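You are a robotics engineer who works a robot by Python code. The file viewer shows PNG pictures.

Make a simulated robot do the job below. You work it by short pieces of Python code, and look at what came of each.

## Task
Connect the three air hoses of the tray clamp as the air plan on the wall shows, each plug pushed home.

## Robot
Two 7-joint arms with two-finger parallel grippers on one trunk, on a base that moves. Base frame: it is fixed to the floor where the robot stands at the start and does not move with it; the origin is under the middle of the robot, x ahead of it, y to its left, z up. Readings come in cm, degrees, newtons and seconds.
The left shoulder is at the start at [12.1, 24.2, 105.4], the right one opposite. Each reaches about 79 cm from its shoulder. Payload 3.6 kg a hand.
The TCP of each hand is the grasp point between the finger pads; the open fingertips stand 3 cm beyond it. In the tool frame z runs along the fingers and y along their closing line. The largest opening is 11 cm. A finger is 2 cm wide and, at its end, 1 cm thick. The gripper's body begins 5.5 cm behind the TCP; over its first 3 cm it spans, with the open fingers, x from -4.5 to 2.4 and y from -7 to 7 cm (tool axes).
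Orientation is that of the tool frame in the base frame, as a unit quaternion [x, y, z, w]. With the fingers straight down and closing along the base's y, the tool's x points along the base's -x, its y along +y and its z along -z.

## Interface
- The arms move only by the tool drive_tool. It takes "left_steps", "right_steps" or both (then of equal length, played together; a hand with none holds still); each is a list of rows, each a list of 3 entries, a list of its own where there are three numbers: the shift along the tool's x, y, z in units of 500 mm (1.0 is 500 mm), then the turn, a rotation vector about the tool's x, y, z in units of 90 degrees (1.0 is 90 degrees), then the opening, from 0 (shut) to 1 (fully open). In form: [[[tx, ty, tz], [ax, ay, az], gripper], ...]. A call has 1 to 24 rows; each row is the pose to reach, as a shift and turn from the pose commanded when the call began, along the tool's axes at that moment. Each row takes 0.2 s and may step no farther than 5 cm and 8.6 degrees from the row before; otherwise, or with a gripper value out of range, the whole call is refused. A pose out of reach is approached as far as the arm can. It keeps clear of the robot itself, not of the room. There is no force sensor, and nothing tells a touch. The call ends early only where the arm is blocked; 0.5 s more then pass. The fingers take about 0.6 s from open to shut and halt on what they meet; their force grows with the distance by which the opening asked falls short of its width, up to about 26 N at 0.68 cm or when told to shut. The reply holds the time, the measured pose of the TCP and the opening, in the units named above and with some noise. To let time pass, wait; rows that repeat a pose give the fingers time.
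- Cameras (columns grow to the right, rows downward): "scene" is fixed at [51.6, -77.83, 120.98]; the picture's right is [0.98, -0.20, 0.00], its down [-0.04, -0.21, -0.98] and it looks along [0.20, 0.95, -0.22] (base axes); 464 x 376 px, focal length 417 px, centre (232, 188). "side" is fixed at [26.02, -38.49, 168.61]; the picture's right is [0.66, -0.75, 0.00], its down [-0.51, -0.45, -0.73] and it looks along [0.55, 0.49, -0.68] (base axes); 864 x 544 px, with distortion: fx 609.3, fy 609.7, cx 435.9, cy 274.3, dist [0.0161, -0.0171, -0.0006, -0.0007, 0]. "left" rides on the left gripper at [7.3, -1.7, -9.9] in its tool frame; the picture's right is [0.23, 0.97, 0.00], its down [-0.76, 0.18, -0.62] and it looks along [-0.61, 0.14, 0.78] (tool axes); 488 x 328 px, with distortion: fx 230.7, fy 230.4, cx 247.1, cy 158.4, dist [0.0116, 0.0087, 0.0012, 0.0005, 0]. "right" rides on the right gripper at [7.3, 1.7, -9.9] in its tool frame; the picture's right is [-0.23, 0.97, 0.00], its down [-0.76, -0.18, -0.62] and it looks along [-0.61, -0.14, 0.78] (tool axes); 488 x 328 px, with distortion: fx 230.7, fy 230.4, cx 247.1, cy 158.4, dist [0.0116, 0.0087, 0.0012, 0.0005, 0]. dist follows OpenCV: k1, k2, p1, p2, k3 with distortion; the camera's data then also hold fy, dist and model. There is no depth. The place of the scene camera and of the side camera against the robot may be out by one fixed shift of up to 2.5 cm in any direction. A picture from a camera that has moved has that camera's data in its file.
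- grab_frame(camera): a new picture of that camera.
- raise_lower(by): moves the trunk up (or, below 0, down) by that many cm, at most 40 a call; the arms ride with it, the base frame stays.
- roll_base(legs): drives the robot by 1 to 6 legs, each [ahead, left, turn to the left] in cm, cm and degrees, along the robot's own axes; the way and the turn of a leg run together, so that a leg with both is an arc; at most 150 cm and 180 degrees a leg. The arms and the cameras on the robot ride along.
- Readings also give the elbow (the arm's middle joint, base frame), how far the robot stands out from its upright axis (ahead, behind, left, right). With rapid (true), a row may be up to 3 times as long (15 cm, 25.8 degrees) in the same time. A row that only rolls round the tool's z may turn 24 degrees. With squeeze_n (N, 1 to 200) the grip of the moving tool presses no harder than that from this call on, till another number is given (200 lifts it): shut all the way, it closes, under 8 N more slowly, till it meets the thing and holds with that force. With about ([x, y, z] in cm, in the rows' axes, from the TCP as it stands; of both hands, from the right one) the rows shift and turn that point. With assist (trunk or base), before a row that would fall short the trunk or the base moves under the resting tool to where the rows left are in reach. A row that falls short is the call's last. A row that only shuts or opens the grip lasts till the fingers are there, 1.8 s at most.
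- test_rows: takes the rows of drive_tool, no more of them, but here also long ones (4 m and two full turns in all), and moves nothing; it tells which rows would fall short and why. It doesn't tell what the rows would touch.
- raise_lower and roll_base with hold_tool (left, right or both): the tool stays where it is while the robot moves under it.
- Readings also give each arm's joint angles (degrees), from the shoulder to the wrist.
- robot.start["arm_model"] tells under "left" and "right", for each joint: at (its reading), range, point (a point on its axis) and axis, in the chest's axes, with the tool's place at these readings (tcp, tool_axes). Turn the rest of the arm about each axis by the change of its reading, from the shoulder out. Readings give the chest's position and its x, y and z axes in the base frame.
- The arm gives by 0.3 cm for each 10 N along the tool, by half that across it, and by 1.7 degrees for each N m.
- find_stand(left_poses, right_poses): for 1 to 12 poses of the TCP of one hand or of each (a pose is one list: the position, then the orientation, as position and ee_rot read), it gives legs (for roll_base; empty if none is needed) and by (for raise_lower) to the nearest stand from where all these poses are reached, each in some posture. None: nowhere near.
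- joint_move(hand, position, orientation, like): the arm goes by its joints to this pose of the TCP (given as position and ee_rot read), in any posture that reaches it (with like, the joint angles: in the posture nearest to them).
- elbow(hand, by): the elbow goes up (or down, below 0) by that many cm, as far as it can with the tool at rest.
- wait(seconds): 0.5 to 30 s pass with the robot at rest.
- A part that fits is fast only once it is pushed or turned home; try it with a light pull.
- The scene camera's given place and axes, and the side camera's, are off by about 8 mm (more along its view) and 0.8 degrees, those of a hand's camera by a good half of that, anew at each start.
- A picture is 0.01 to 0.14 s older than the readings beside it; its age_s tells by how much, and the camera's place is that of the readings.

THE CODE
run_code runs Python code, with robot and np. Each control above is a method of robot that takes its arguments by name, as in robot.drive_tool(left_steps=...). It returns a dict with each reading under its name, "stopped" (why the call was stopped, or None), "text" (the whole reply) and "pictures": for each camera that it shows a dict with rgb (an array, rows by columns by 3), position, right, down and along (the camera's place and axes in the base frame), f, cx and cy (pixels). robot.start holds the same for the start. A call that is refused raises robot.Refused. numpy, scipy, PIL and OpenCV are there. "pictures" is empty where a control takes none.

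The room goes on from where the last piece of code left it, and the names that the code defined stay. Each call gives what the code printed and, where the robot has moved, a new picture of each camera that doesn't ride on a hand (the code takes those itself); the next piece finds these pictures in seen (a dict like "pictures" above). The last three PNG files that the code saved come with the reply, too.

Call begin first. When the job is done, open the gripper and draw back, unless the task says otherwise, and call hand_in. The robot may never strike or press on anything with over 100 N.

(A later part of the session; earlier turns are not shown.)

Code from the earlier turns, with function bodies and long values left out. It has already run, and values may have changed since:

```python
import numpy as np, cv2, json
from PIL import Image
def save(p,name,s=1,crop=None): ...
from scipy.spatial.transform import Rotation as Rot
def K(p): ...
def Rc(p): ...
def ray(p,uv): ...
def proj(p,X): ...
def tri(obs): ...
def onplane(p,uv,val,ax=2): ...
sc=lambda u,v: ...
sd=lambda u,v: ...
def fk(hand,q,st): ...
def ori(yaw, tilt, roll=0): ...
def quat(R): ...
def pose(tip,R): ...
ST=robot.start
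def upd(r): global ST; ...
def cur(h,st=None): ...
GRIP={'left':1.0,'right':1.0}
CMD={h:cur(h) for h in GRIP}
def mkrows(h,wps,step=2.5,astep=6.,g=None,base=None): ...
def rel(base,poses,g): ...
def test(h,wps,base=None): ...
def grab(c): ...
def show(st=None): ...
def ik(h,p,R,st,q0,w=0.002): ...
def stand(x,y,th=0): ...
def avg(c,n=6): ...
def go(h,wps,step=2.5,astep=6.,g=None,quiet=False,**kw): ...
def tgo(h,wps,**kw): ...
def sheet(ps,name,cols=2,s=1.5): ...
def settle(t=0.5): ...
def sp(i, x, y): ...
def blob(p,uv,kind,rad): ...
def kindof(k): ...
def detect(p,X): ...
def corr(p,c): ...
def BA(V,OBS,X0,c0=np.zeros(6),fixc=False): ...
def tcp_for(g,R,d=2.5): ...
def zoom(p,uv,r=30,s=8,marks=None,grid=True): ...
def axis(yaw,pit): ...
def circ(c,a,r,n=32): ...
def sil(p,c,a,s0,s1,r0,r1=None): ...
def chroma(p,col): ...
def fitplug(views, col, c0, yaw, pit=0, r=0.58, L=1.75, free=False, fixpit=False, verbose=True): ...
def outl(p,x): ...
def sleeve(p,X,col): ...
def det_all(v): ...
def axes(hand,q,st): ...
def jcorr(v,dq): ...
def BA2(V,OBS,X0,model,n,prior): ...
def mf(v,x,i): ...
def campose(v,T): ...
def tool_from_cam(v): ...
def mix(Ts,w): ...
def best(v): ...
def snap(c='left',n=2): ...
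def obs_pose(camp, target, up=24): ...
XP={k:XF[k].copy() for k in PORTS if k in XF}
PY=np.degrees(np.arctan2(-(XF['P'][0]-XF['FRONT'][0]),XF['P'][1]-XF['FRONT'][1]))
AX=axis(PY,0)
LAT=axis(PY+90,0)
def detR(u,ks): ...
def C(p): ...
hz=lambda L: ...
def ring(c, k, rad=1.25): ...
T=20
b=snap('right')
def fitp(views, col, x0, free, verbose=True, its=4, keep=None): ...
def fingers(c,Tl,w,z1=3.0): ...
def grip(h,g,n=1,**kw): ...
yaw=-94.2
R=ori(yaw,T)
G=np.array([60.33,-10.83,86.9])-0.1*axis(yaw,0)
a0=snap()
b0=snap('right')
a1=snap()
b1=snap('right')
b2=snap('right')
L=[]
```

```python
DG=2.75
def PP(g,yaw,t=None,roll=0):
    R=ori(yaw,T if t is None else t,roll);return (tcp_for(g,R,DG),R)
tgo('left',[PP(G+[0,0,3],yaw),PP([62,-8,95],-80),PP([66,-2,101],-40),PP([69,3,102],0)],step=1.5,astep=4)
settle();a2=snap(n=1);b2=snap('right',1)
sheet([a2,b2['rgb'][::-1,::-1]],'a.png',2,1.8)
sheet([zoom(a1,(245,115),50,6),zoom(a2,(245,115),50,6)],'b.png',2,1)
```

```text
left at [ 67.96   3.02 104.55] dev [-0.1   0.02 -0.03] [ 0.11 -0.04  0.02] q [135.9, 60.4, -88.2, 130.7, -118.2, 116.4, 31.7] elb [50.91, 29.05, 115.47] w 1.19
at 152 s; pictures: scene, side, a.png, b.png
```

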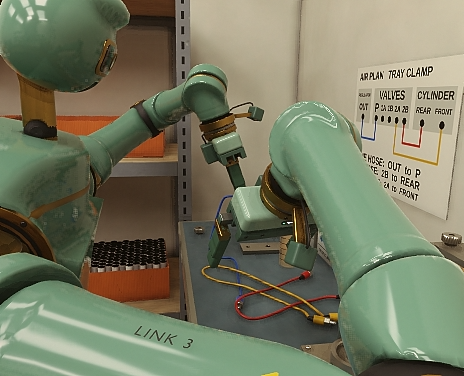

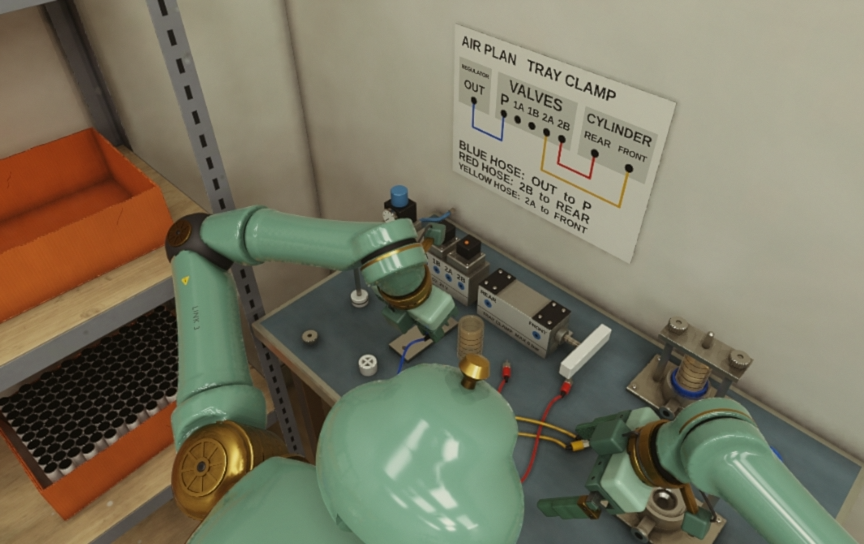

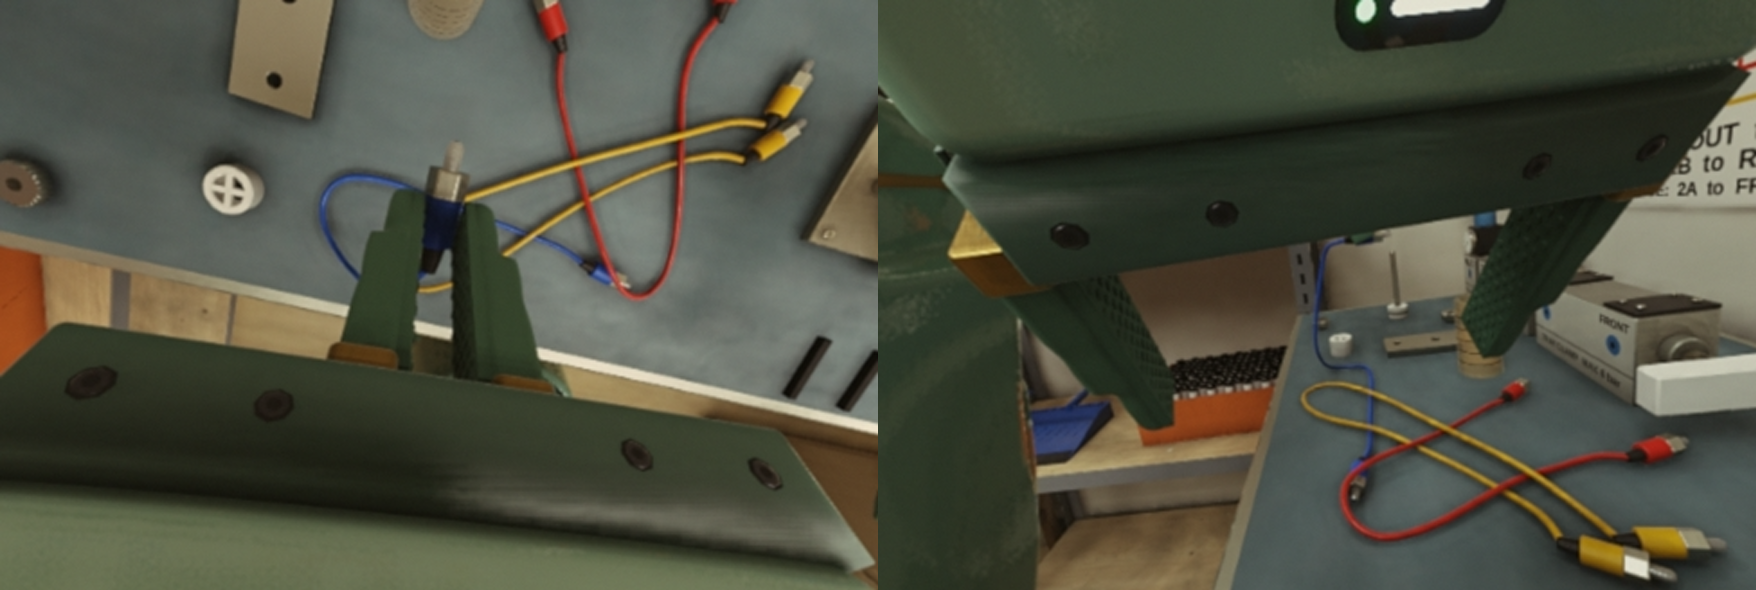

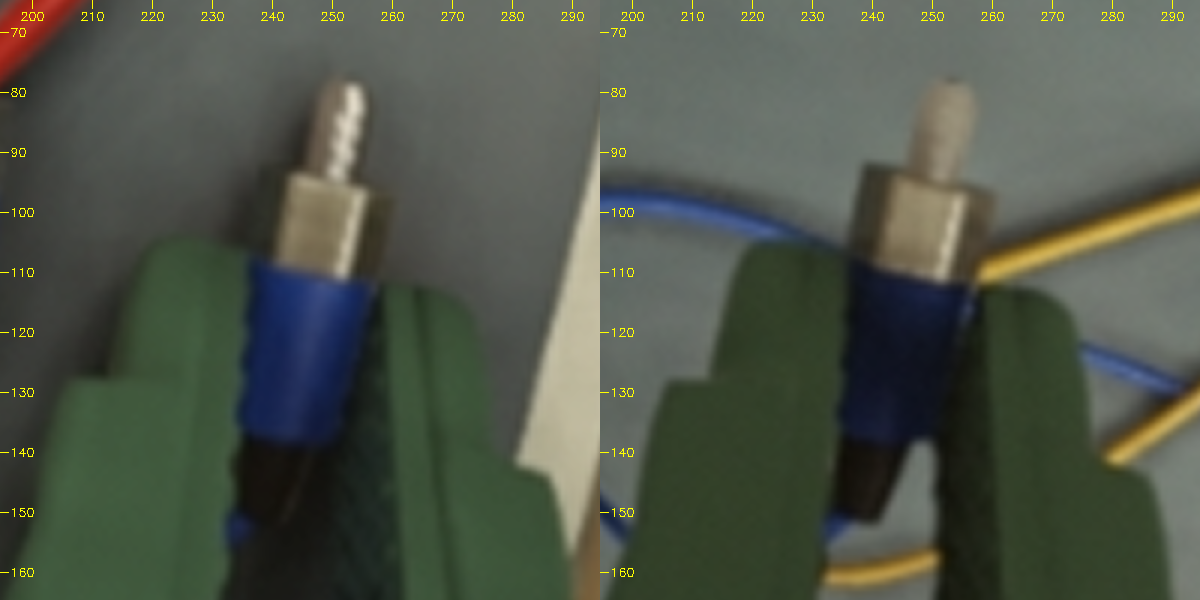

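```python
tgo('left',[PP([76,12,101],15),PP([81,20,100],20)],step=1.2,astep=4)
a2=snap(n=1);b2=snap('right',1)
tgo('left',[PP([83.5,26,99],20)],step=1.0,astep=4)
a3=snap(n=1);b3=snap('right',1)
sheet([a2,b2['rgb'][::-1,::-1],a3,b3['rgb'][::-1,::-1]],'a.png',2,1.8)
```

```text
left at [ 80.02  19.55 102.59] dev [-0.1  -0.13  0.01] [ 0.04  0.03 -0.36] q [132.9, 65.7, -99.1, 99.4, -128.9, 111.7, 15.4] elb [49.47, 30.58, 113.07] w 1.19
left at [ 82.63  25.53 101.83] dev [ 0.01 -0.15  0.25] [ 0.    0.12 -0.23] q [130.5, 66.2, -99.5, 87.1, -127.8, 107.2, 5.2] elb [49.06, 30.62, 112.25] w 1.19
at 162 s; pictures: scene, side, a.png
```

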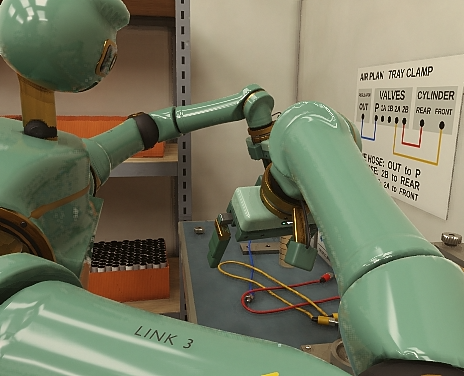

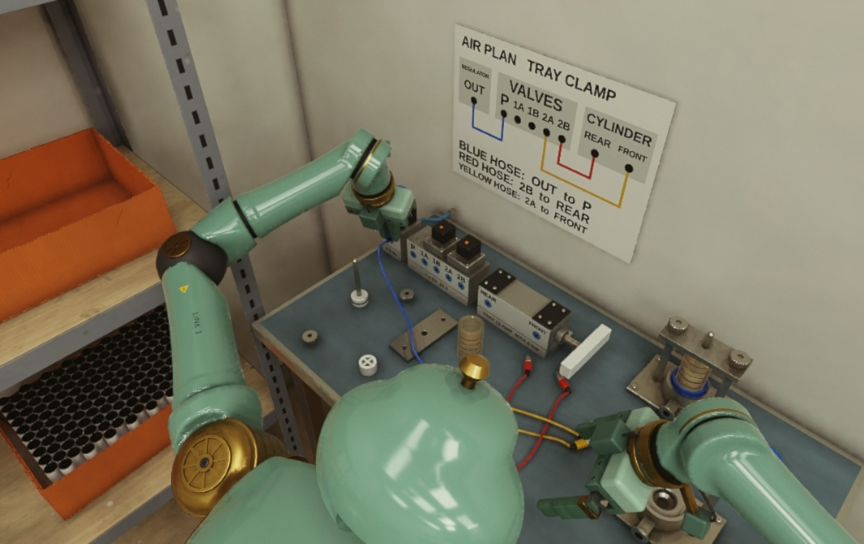

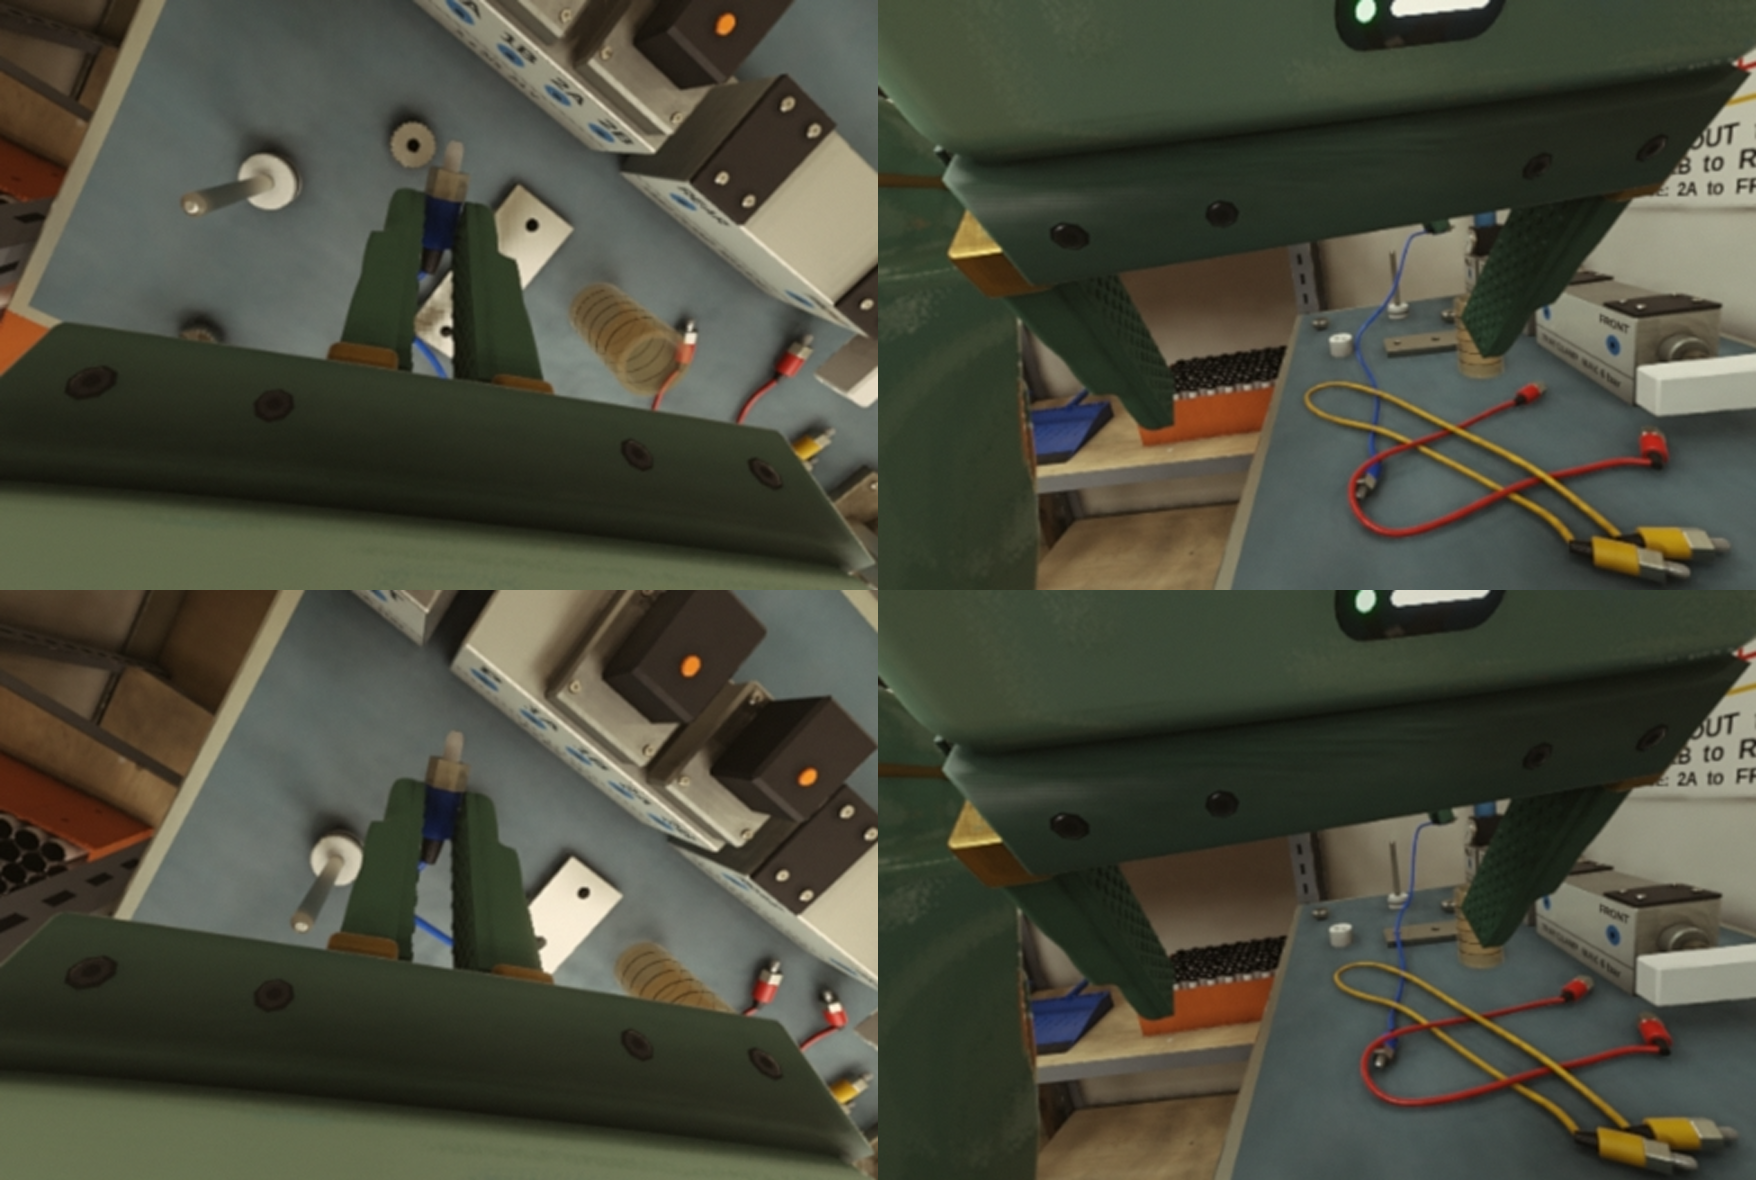

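```python
TIP=2.75  # nose tip ahead of the grip point
def front(k,gap,dl=0,dz=0): return XP[k]-AX*(TIP+gap)+LAT*dl+np.array([0,0,dz])
tgo('left',[PP([84.3,30,97],20),PP([84.5,33.5,94],15)],step=.8,astep=4)
a2=snap(n=1);b2=snap('right',1)
tgo('left',[PP(front('OUT',2.2),PY)],step=.8,astep=3)
tgo('right',[obs_pose(np.array([68,-22,106.]),(85,15,90.5)),obs_pose(np.array([75,-5,102.]),(88,28,90.5),up=22)])
settle();a3=snap(n=2);b3=snap('right',2)
sheet([a2,b2['rgb'][::-1,::-1],a3,b3['rgb'][::-1,::-1]],'a.png',2,1.8)
```

```text
left at [83.47 33.29 96.77] dev [-0.12  0.03  0.19] [ 0.15 -0.08  0.08] q [122.9, 69.4, -98.6, 75.7, -122.4, 95.8, -8.0] elb [48.64, 31.59, 109.86] w 1.19
left at [83.61 33.18 93.17] dev [-0.13  0.    0.16] [ 0.27 -0.06  0.13] q [117.2, 70.6, -97.4, 73.6, -113.3, 88.3, -26.3] elb [48.13, 31.9, 108.72] w 1.19
right at [ 81.04   5.89 101.36] dev [-0.04  0.08  0.11] [-0.03  0.05  0.02] q [104.4, -16.2, -71.7, 58.5, 92.1, -64.9, 23.2] elb [64.96, -33.4, 106.56] w 10.99
at 171 s; pictures: scene, side, a.png
```

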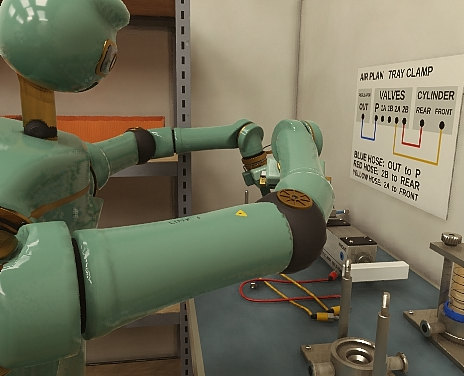

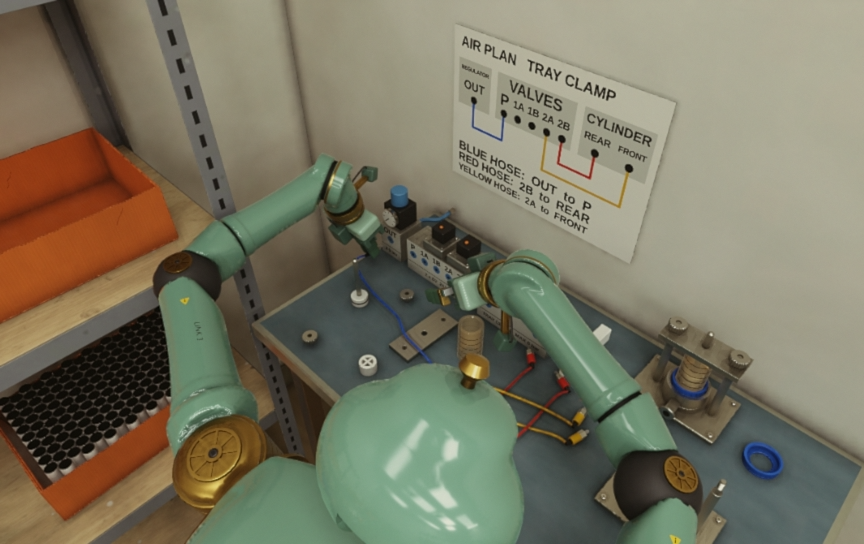

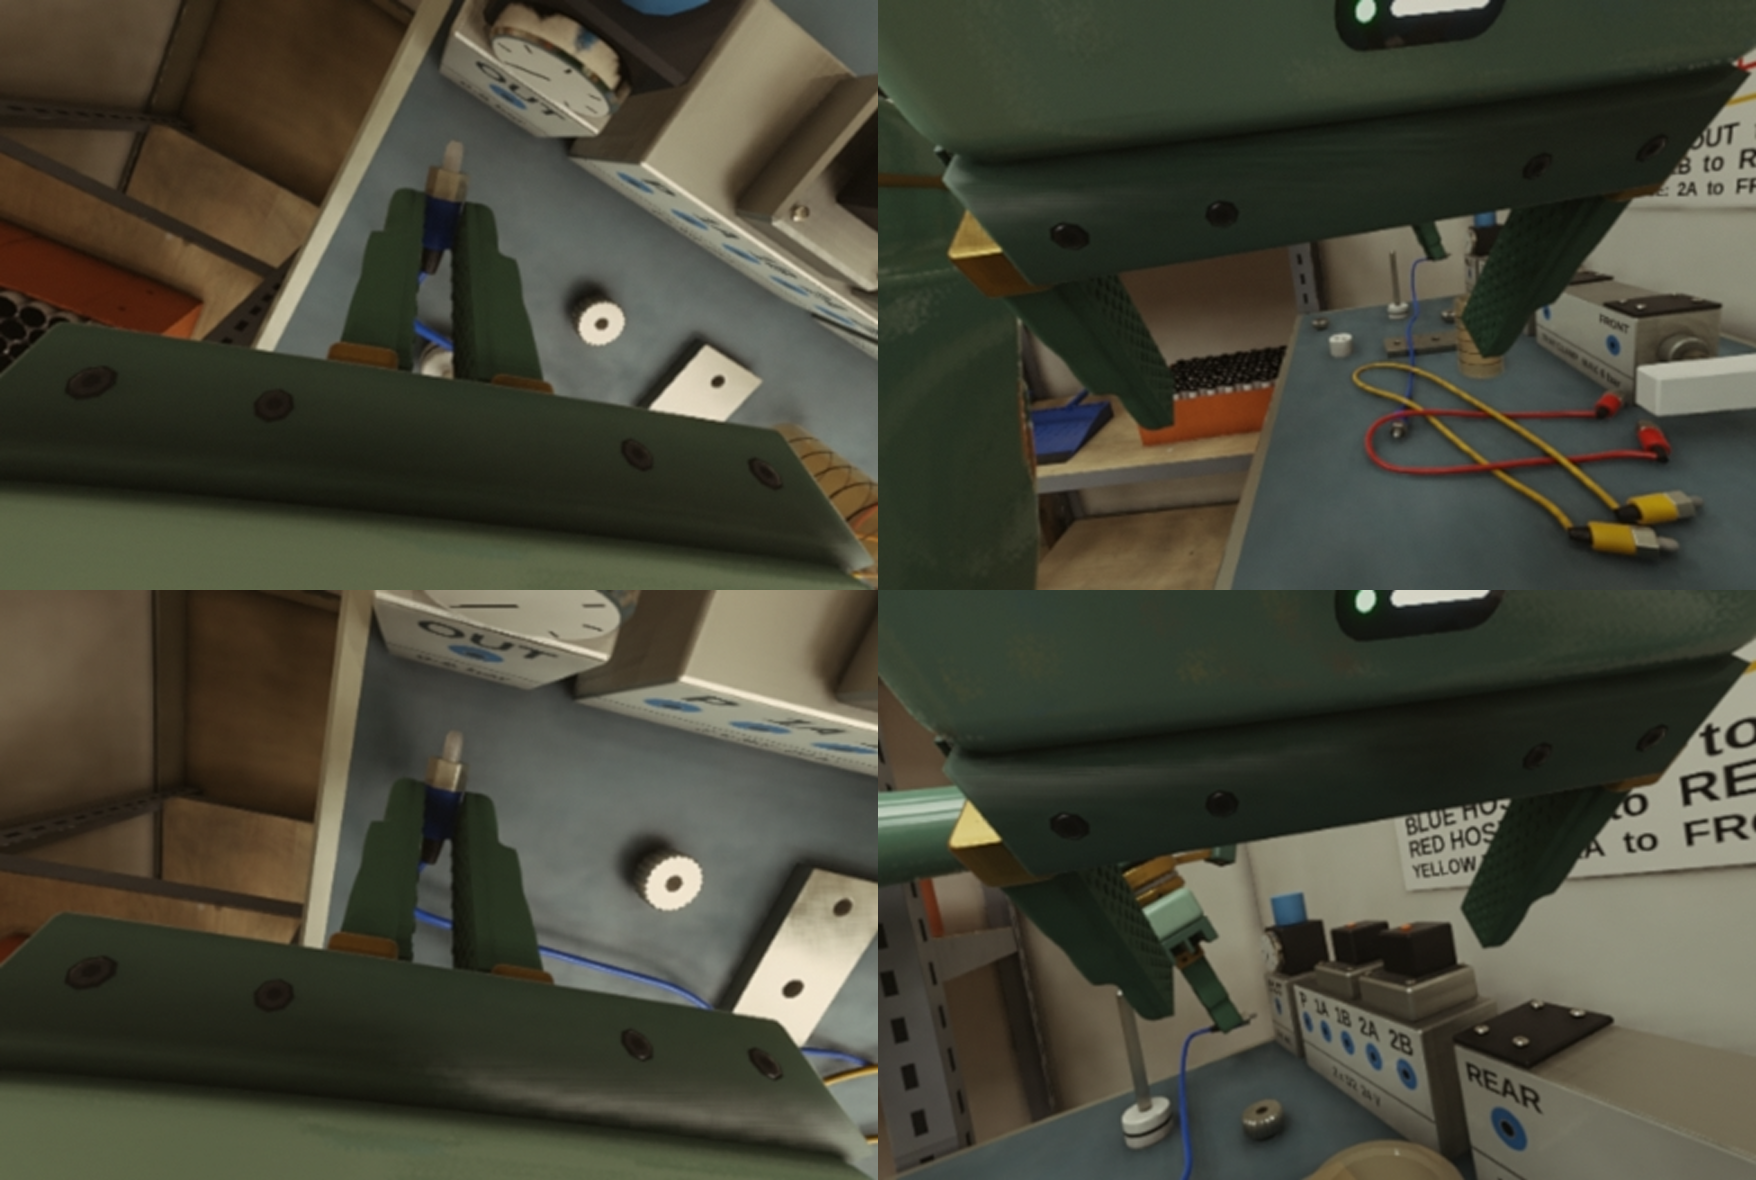

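```python
def anchor(v,k,ks=None):
    c=C(v);ks=ks or [k];ds=[]
    for kk in ks:
        r_=ring(c,kk)
        if r_ is None: continue
        o,d=ray(c,r_[1]);e=XP[kk]-o;ds.append(e-d*(e@d))
    if ds: c=dict(c);c['position']=c['position']+np.mean(ds,0);print(' anchor',v['cam'],np.round(ds,2).tolist())
    return c
def plugline(c,g,a):
    s=g+a*.1
    return [sil(c,s,a,-.85,.85,.6)[0],sil(c,s,a,.85,1.75,.66)[0],sil(c,s,a,1.75,2.65,.27)[0]]
def portline(c,k): 
    return [proj(c,np.vstack([circ(XP[k],AX,r_),circ(XP[k],AX,r_)[:1]])) for r_ in (.8,.3)]
def inspect(a,b,k,name='a.png',ra=60,rb=30,lines=True):
    ca,cb=anchor(a,k),anchor(b,k)
    # plug as assumed, fixed to the left camera
    Tl=best(a);sh=ca['position']-C(a)['position'];g=Tl[0]+Tl[1][:,2]*DG+sh;ax=Tl[1]@np.array([np.cos(np.radians(T)),0,np.sin(np.radians(T))])
    e=g+ax*TIP-XP[k];print('assumed tip: gap %.2f lat %.2f up %.2f'%(-e@AX,e@LAT,e[2]),'axis',np.degrees([ax@LAT,ax[2]]))
    mid=(g+XP[k])/2+AX*.5
    za=zoom(a,proj(ca,mid),ra,int(840/2/ra),plugline(ca,g,ax)+portline(ca,k) if lines else None);zb=zoom(b,proj(cb,mid),rb,int(840/2/rb),plugline(cb,g,ax)+portline(cb,k) if lines else None)
    Image.fromarray(np.hstack([za,zb[:za.shape[0]]])).save(name);return ca,cb
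ca,cb=inspect(a3,b3,'OUT');inspect(a3,b3,'OUT','b.png',lines=False)
```

```text
anchor left [[0.02, 0.08, -0.01]]
 anchor right [[0.02, -0.01, -0.02]]
assumed tip: gap 2.25 lat 0.08 up 0.08 axis [0.1  0.02]
 anchor left [[0.02, 0.08, -0.01]]
 anchor right [[0.02, -0.01, -0.02]]
assumed tip: gap 2.25 lat 0.08 up 0.08 axis [0.1  0.02]
at 171 s; pictures: a.png, b.png
```

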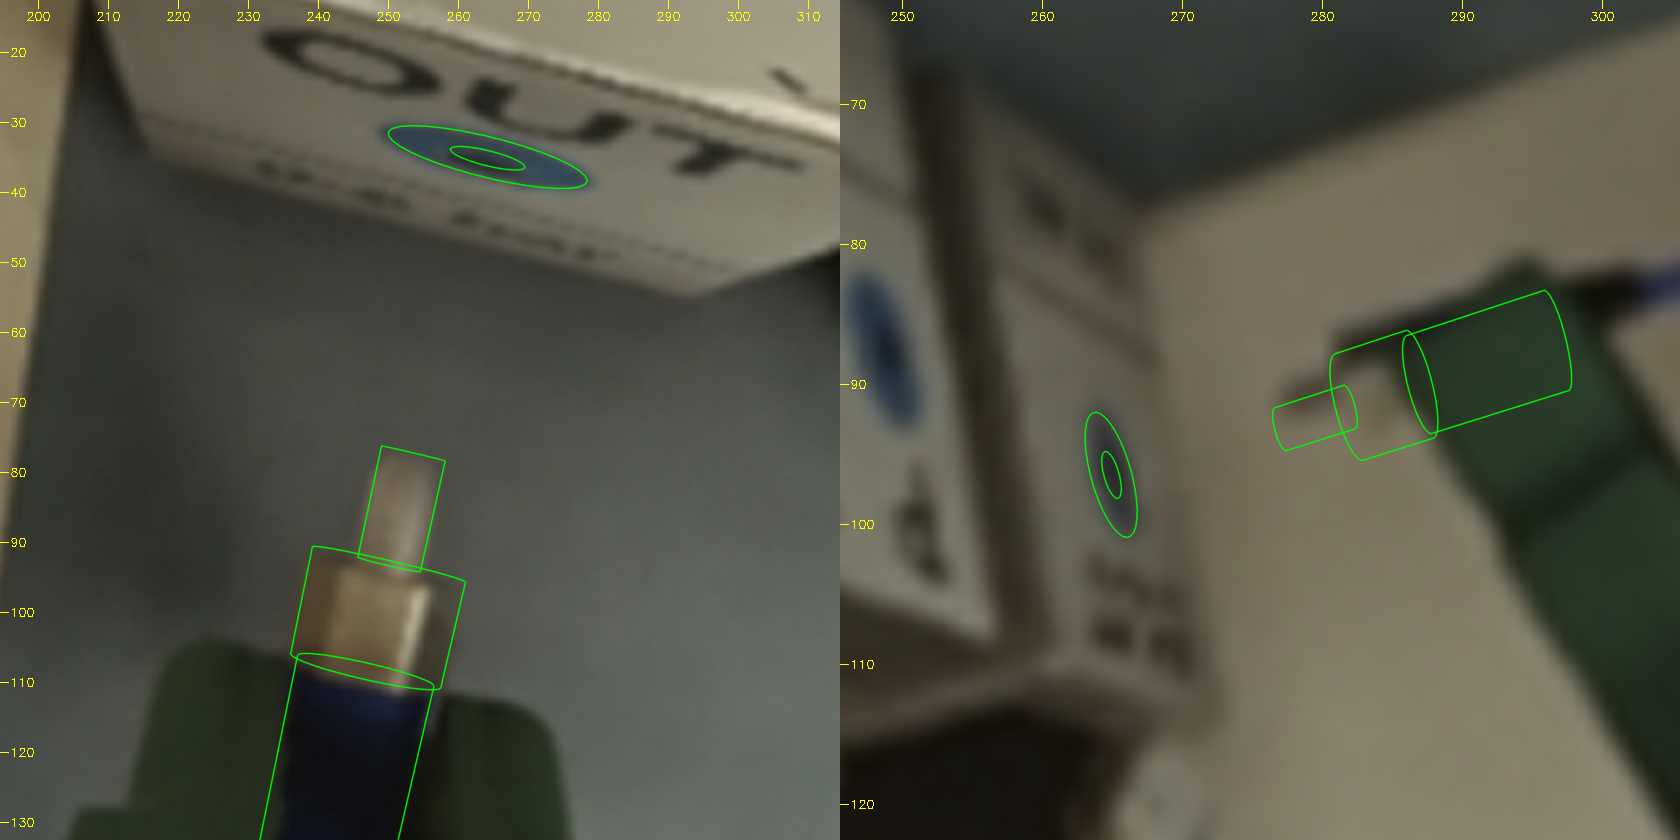

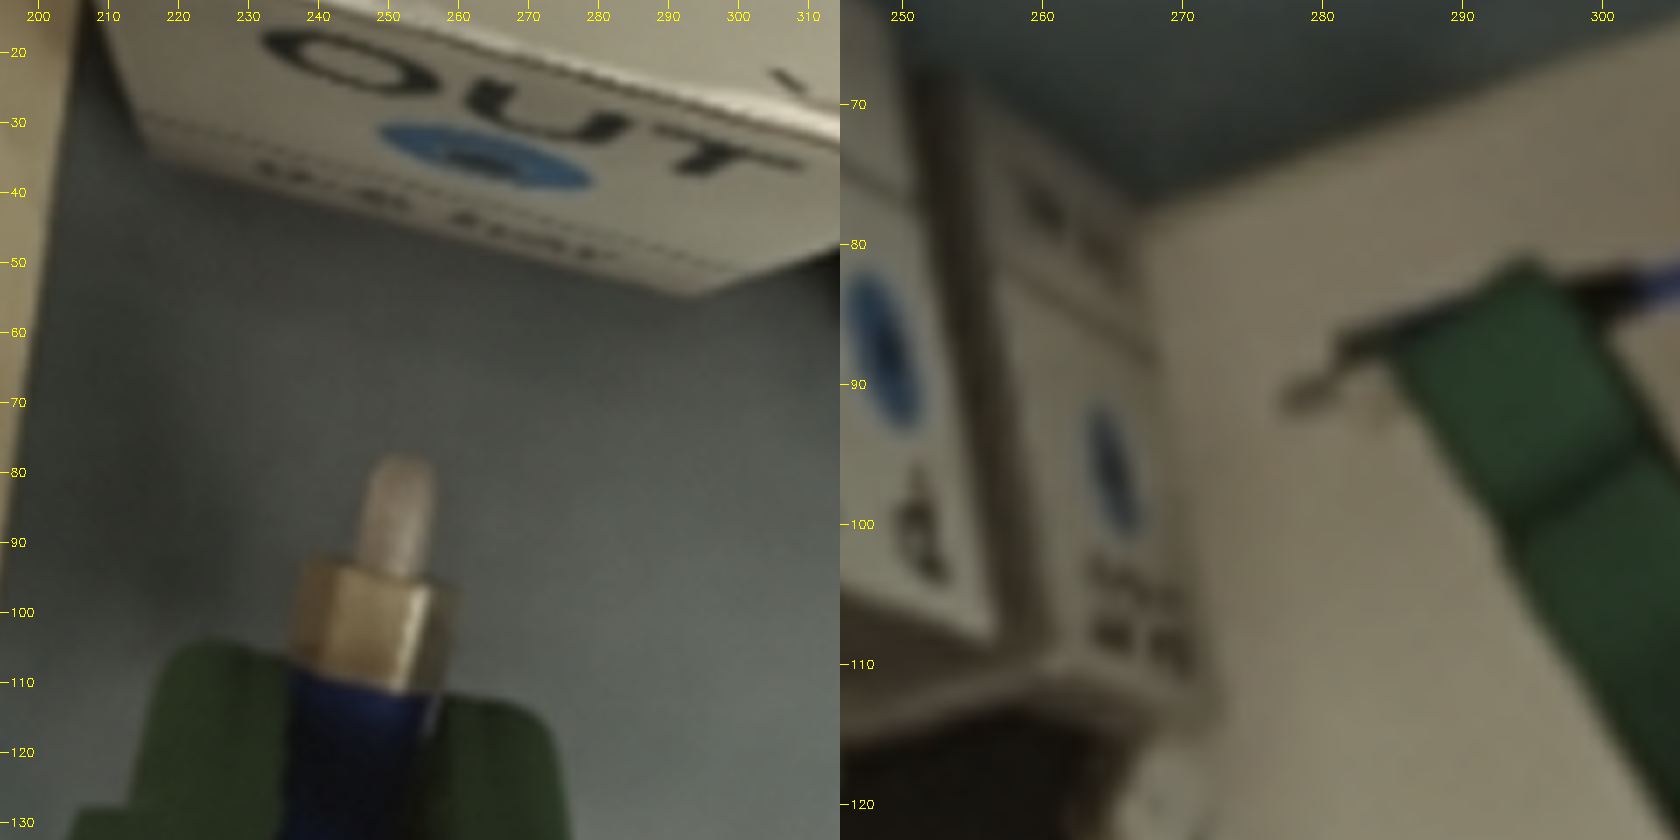

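```python
dl,dz=-0.10,0.13
go('left',PP(front('OUT',0.6,dl,dz),PY),step=.5);settle()
a4=snap(n=3);b4=snap('right',3)
ca,cb=inspect(a4,b4,'OUT',ra=42,rb=21);inspect(a4,b4,'OUT','b.png',42,21,lines=False)
```

```text
left at [85.23 33.04 93.17] dev [-0.1   0.05  0.03] [ 0.25 -0.06  0.24] q [117.1, 67.0, -99.0, 68.7, -111.4, 86.9, -27.1] elb [50.04, 30.86, 109.58] w 1.19
assumed tip: gap 0.65 lat -0.05 up 0.16 axis [0.1  0.05]
assumed tip: gap 0.65 lat -0.05 up 0.16 axis [0.1  0.05]
at 173 s; pictures: scene, side, a.png, b.png
```

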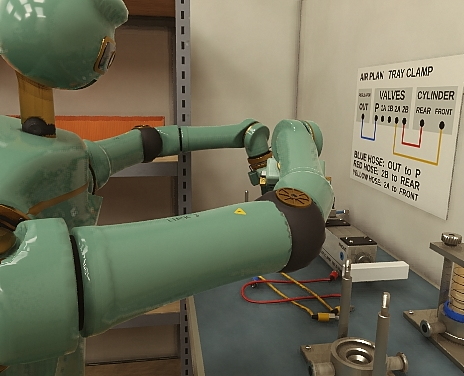

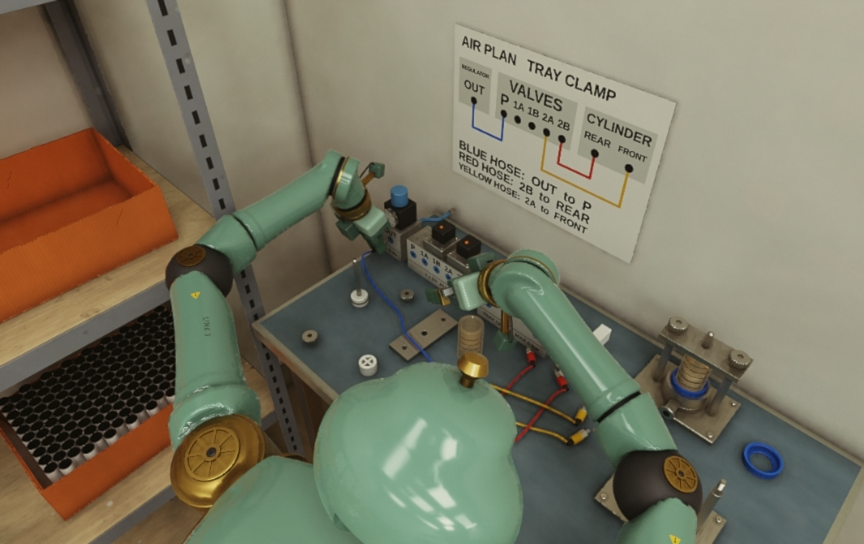

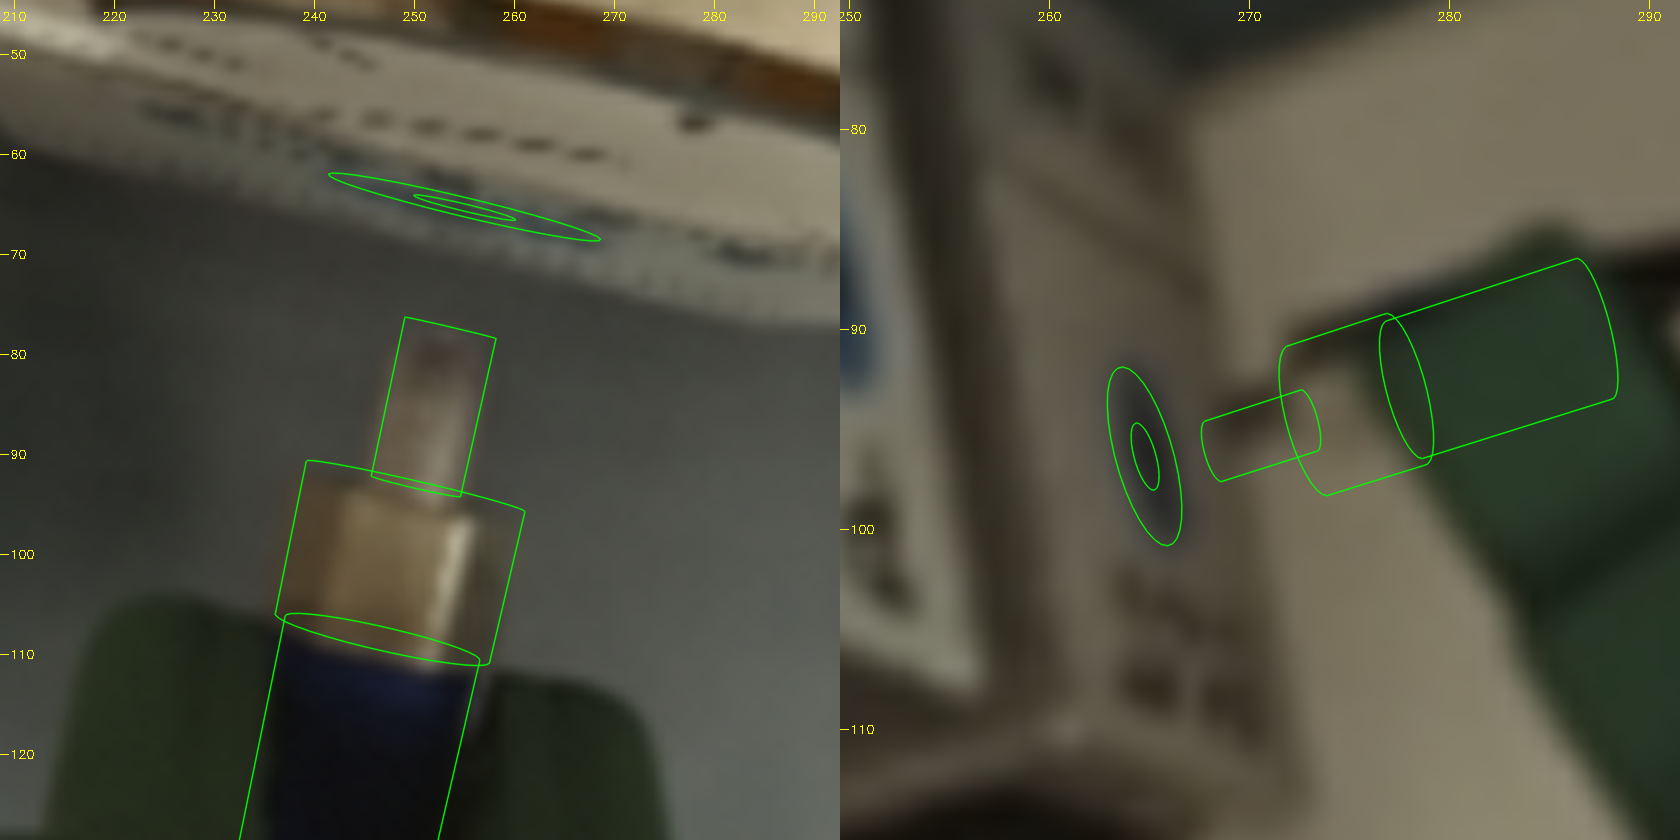

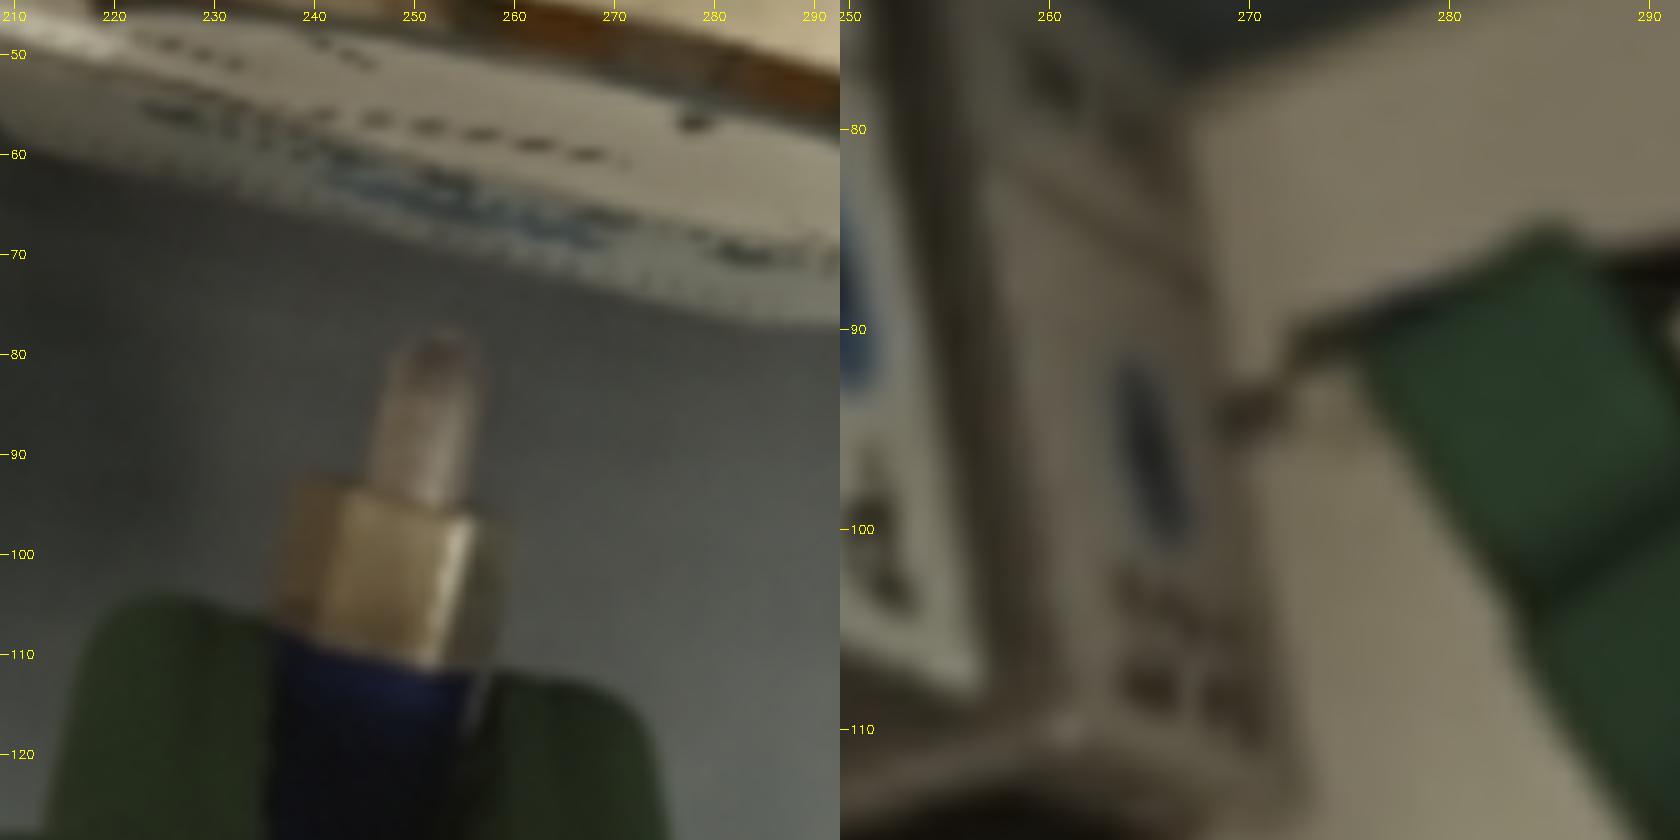

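```python
def gray(v): return cv2.cvtColor(v['rgb'],cv2.COLOR_RGB2GRAY).astype(np.float32)
def track(v0,v1,uv,r=6,guess=(0,0),sr=6):
    s=8;g0=cv2.resize(gray(v0),None,fx=s,fy=s,interpolation=cv2.INTER_CUBIC);g1=cv2.resize(gray(v1),None,fx=s,fy=s,interpolation=cv2.INTER_CUBIC)
    u,v=int(round(uv[0])),int(round(uv[1]));t=g0[(v-r)*s:(v+r)*s,(u-r)*s:(u+r)*s];u1,v1_=u+int(round(guess[0])),v+int(round(guess[1]))
    w=g1[(v1_-r-sr)*s:(v1_+r+sr)*s,(u1-r-sr)*s:(u1+r+sr)*s];m=cv2.matchTemplate(w,t,cv2.TM_CCOEFF_NORMED);_,sc_,_,l=cv2.minMaxLoc(m)
    return np.array([l[0]/s-sr+u1-u,l[1]/s-sr+v1_-v]),sc_
def push(k,gaps,dl,dz,ref,maxlag=.25):
    a0,b0,gap0=ref;cb=C(b0);F=front(k,gap0,dl,dz)-LAT*1.6+np.array([0,0,1.0])-AX*.35;uv=proj(cb,F)
    J=np.array([proj(cb,F+AX)-uv,proj(cb,F+[0,0,1])-uv]).T;out=[]
    for gp in gaps:
        go('left',PP(front(k,gp,dl,dz),PY),step=.15,quiet=True);settle()
        a,b=snap(n=1),snap('right',1);d,s1=track(b0,b,uv,int(np.linalg.norm(J[:,0])*1.3),J[:,0]*(gap0-gp));mv=np.linalg.solve(J,d)
        e=best(a)[0]-CMD['left'][0];sl,s2=track(a0,a,(246,112),9,sr=8)
        ea=np.degrees(Rot.from_matrix(best(a)[1]@CMD['left'][1].T).as_rotvec())
        print('gap %.2f: seen gap %.2f rise %.2f (%.2f) | dev ax %.2f lat %.2f z %.2f rot'%(gp,gap0-mv[0],mv[1],s1,e@AX,e@LAT,e[2]),ea,'| slip px',sl,round(s2,2),ST['left_grip_width'])
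        out.append((a,b))
        if (gap0-mv[0])-gp>maxlag or abs(sl[1])>2.5: print('lagging: stop');break
    return out
ref=(a4,b4,.6)
o=push('OUT',[.2,-.1,-.4,-.7,-.95],dl,dz,ref)
inspect(*o[-1],'OUT','b.png',42,21,lines=False);
```

```text
gap 0.20: seen gap 0.12 rise 0.02 (0.99) | dev ax 0.02 lat -0.04 z 0.04 rot [ 0.15 -0.02  0.14] | slip px [0. 0.] 1.0 1.19
gap -0.10: seen gap -0.13 rise 0.05 (0.99) | dev ax -0.03 lat -0.01 z 0.05 rot [ 0.16 -0.12  0.2 ] | slip px [0. 0.] 1.0 1.19
gap -0.40: seen gap -0.27 rise 0.08 (0.98) | dev ax -0.13 lat 0.00 z -0.01 rot [0.16 0.1  0.27] | slip px [0. 0.] 1.0 1.19
gap -0.70: seen gap -0.44 rise 0.06 (0.94) | dev ax -0.16 lat -0.02 z 0.08 rot [0.11 0.22 0.18] | slip px [0.   0.12] 1.0 1.19
lagging: stop
assumed tip: gap -0.53 lat -0.11 up 0.20 axis [ 0.18 -0.23]
at 180 s; pictures: scene, side, b.png
```

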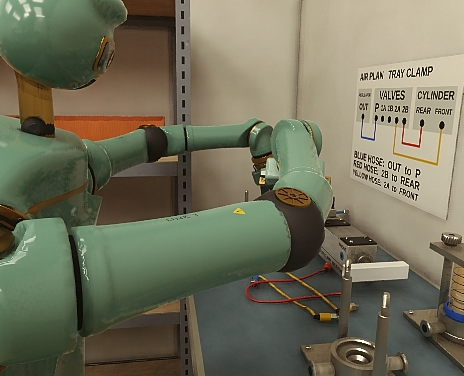

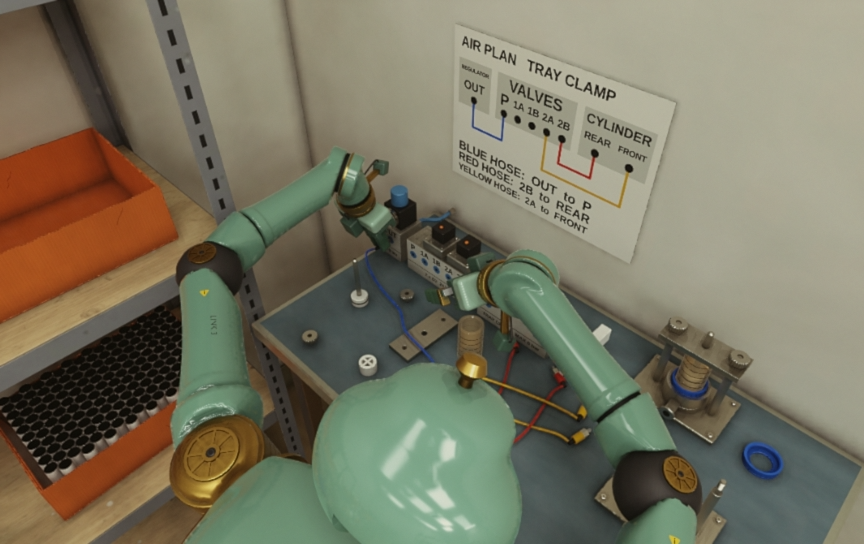

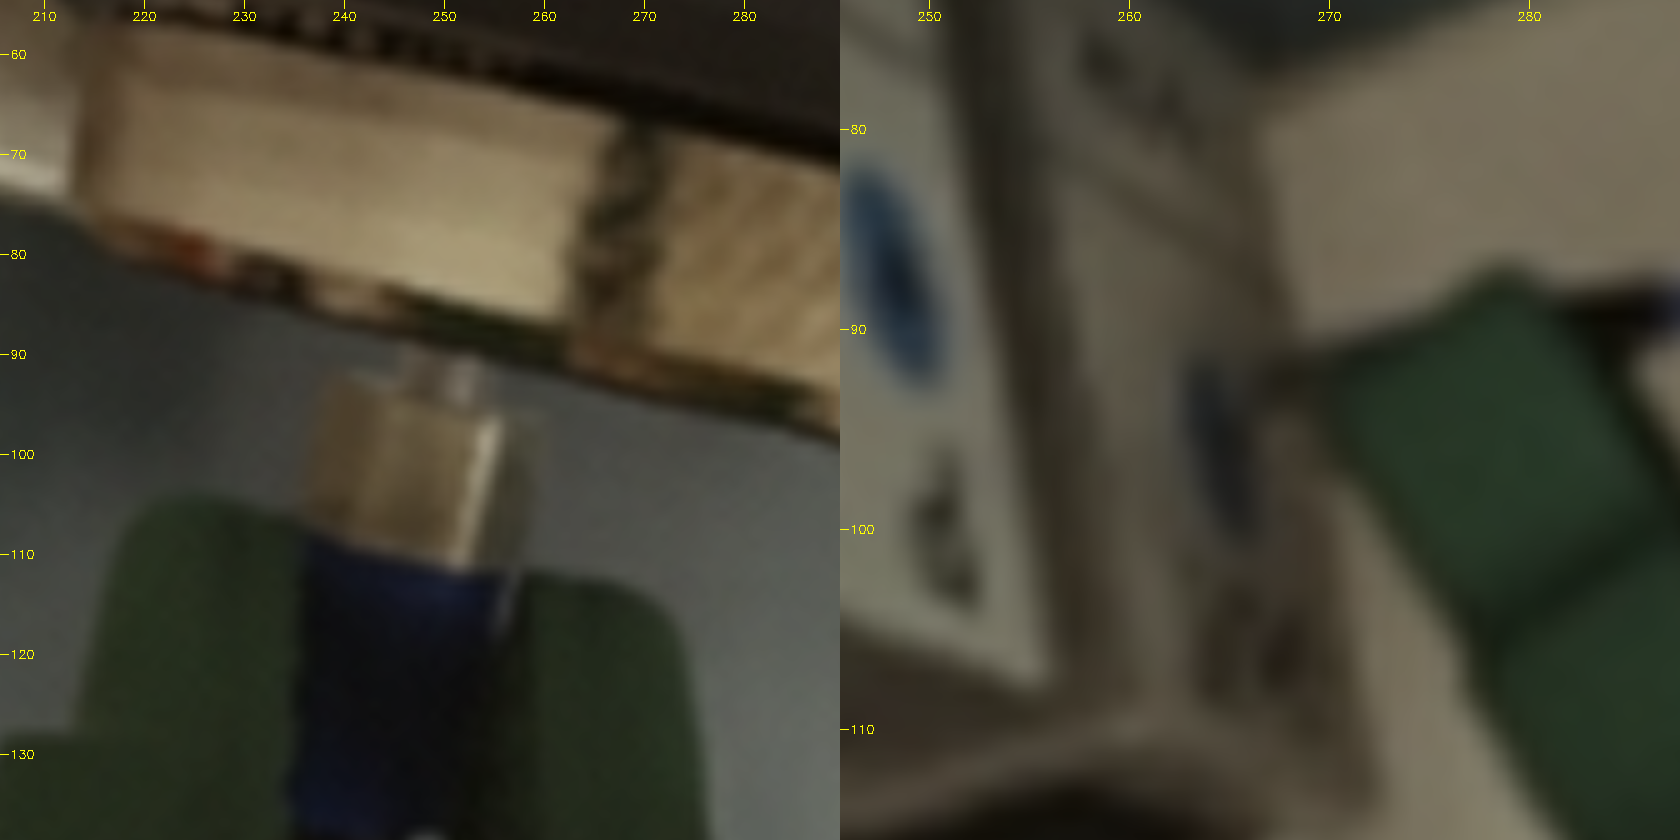

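```python
o=push('OUT',[-.9,-1.1,-1.3,-1.5],dl,dz,ref,maxlag=.5)
inspect(*o[-1],'OUT','b.png',42,21,lines=False);
```

```text
gap -0.90: seen gap -0.52 rise 0.04 (0.92) | dev ax -0.44 lat 0.11 z 0.11 rot [0.13 0.42 0.28] | slip px [0.   0.12] 1.0 1.19
gap -1.10: seen gap -0.61 rise 0.04 (0.87) | dev ax -0.57 lat 0.03 z 0.07 rot [0.06 0.67 0.24] | slip px [0.12 0.12] 1.0 1.19
gap -1.30: seen gap -0.50 rise 1.18 (0.66) | dev ax -0.23 lat 0.03 z 0.05 rot [0.21 0.38 0.3 ] | slip px [ 2.62 -8.  ] 0.87 1.19
lagging: stop
assumed tip: gap -1.05 lat -0.04 up 0.15 axis [ 0.3  -0.39]
at 184 s; pictures: scene, side, b.png
```

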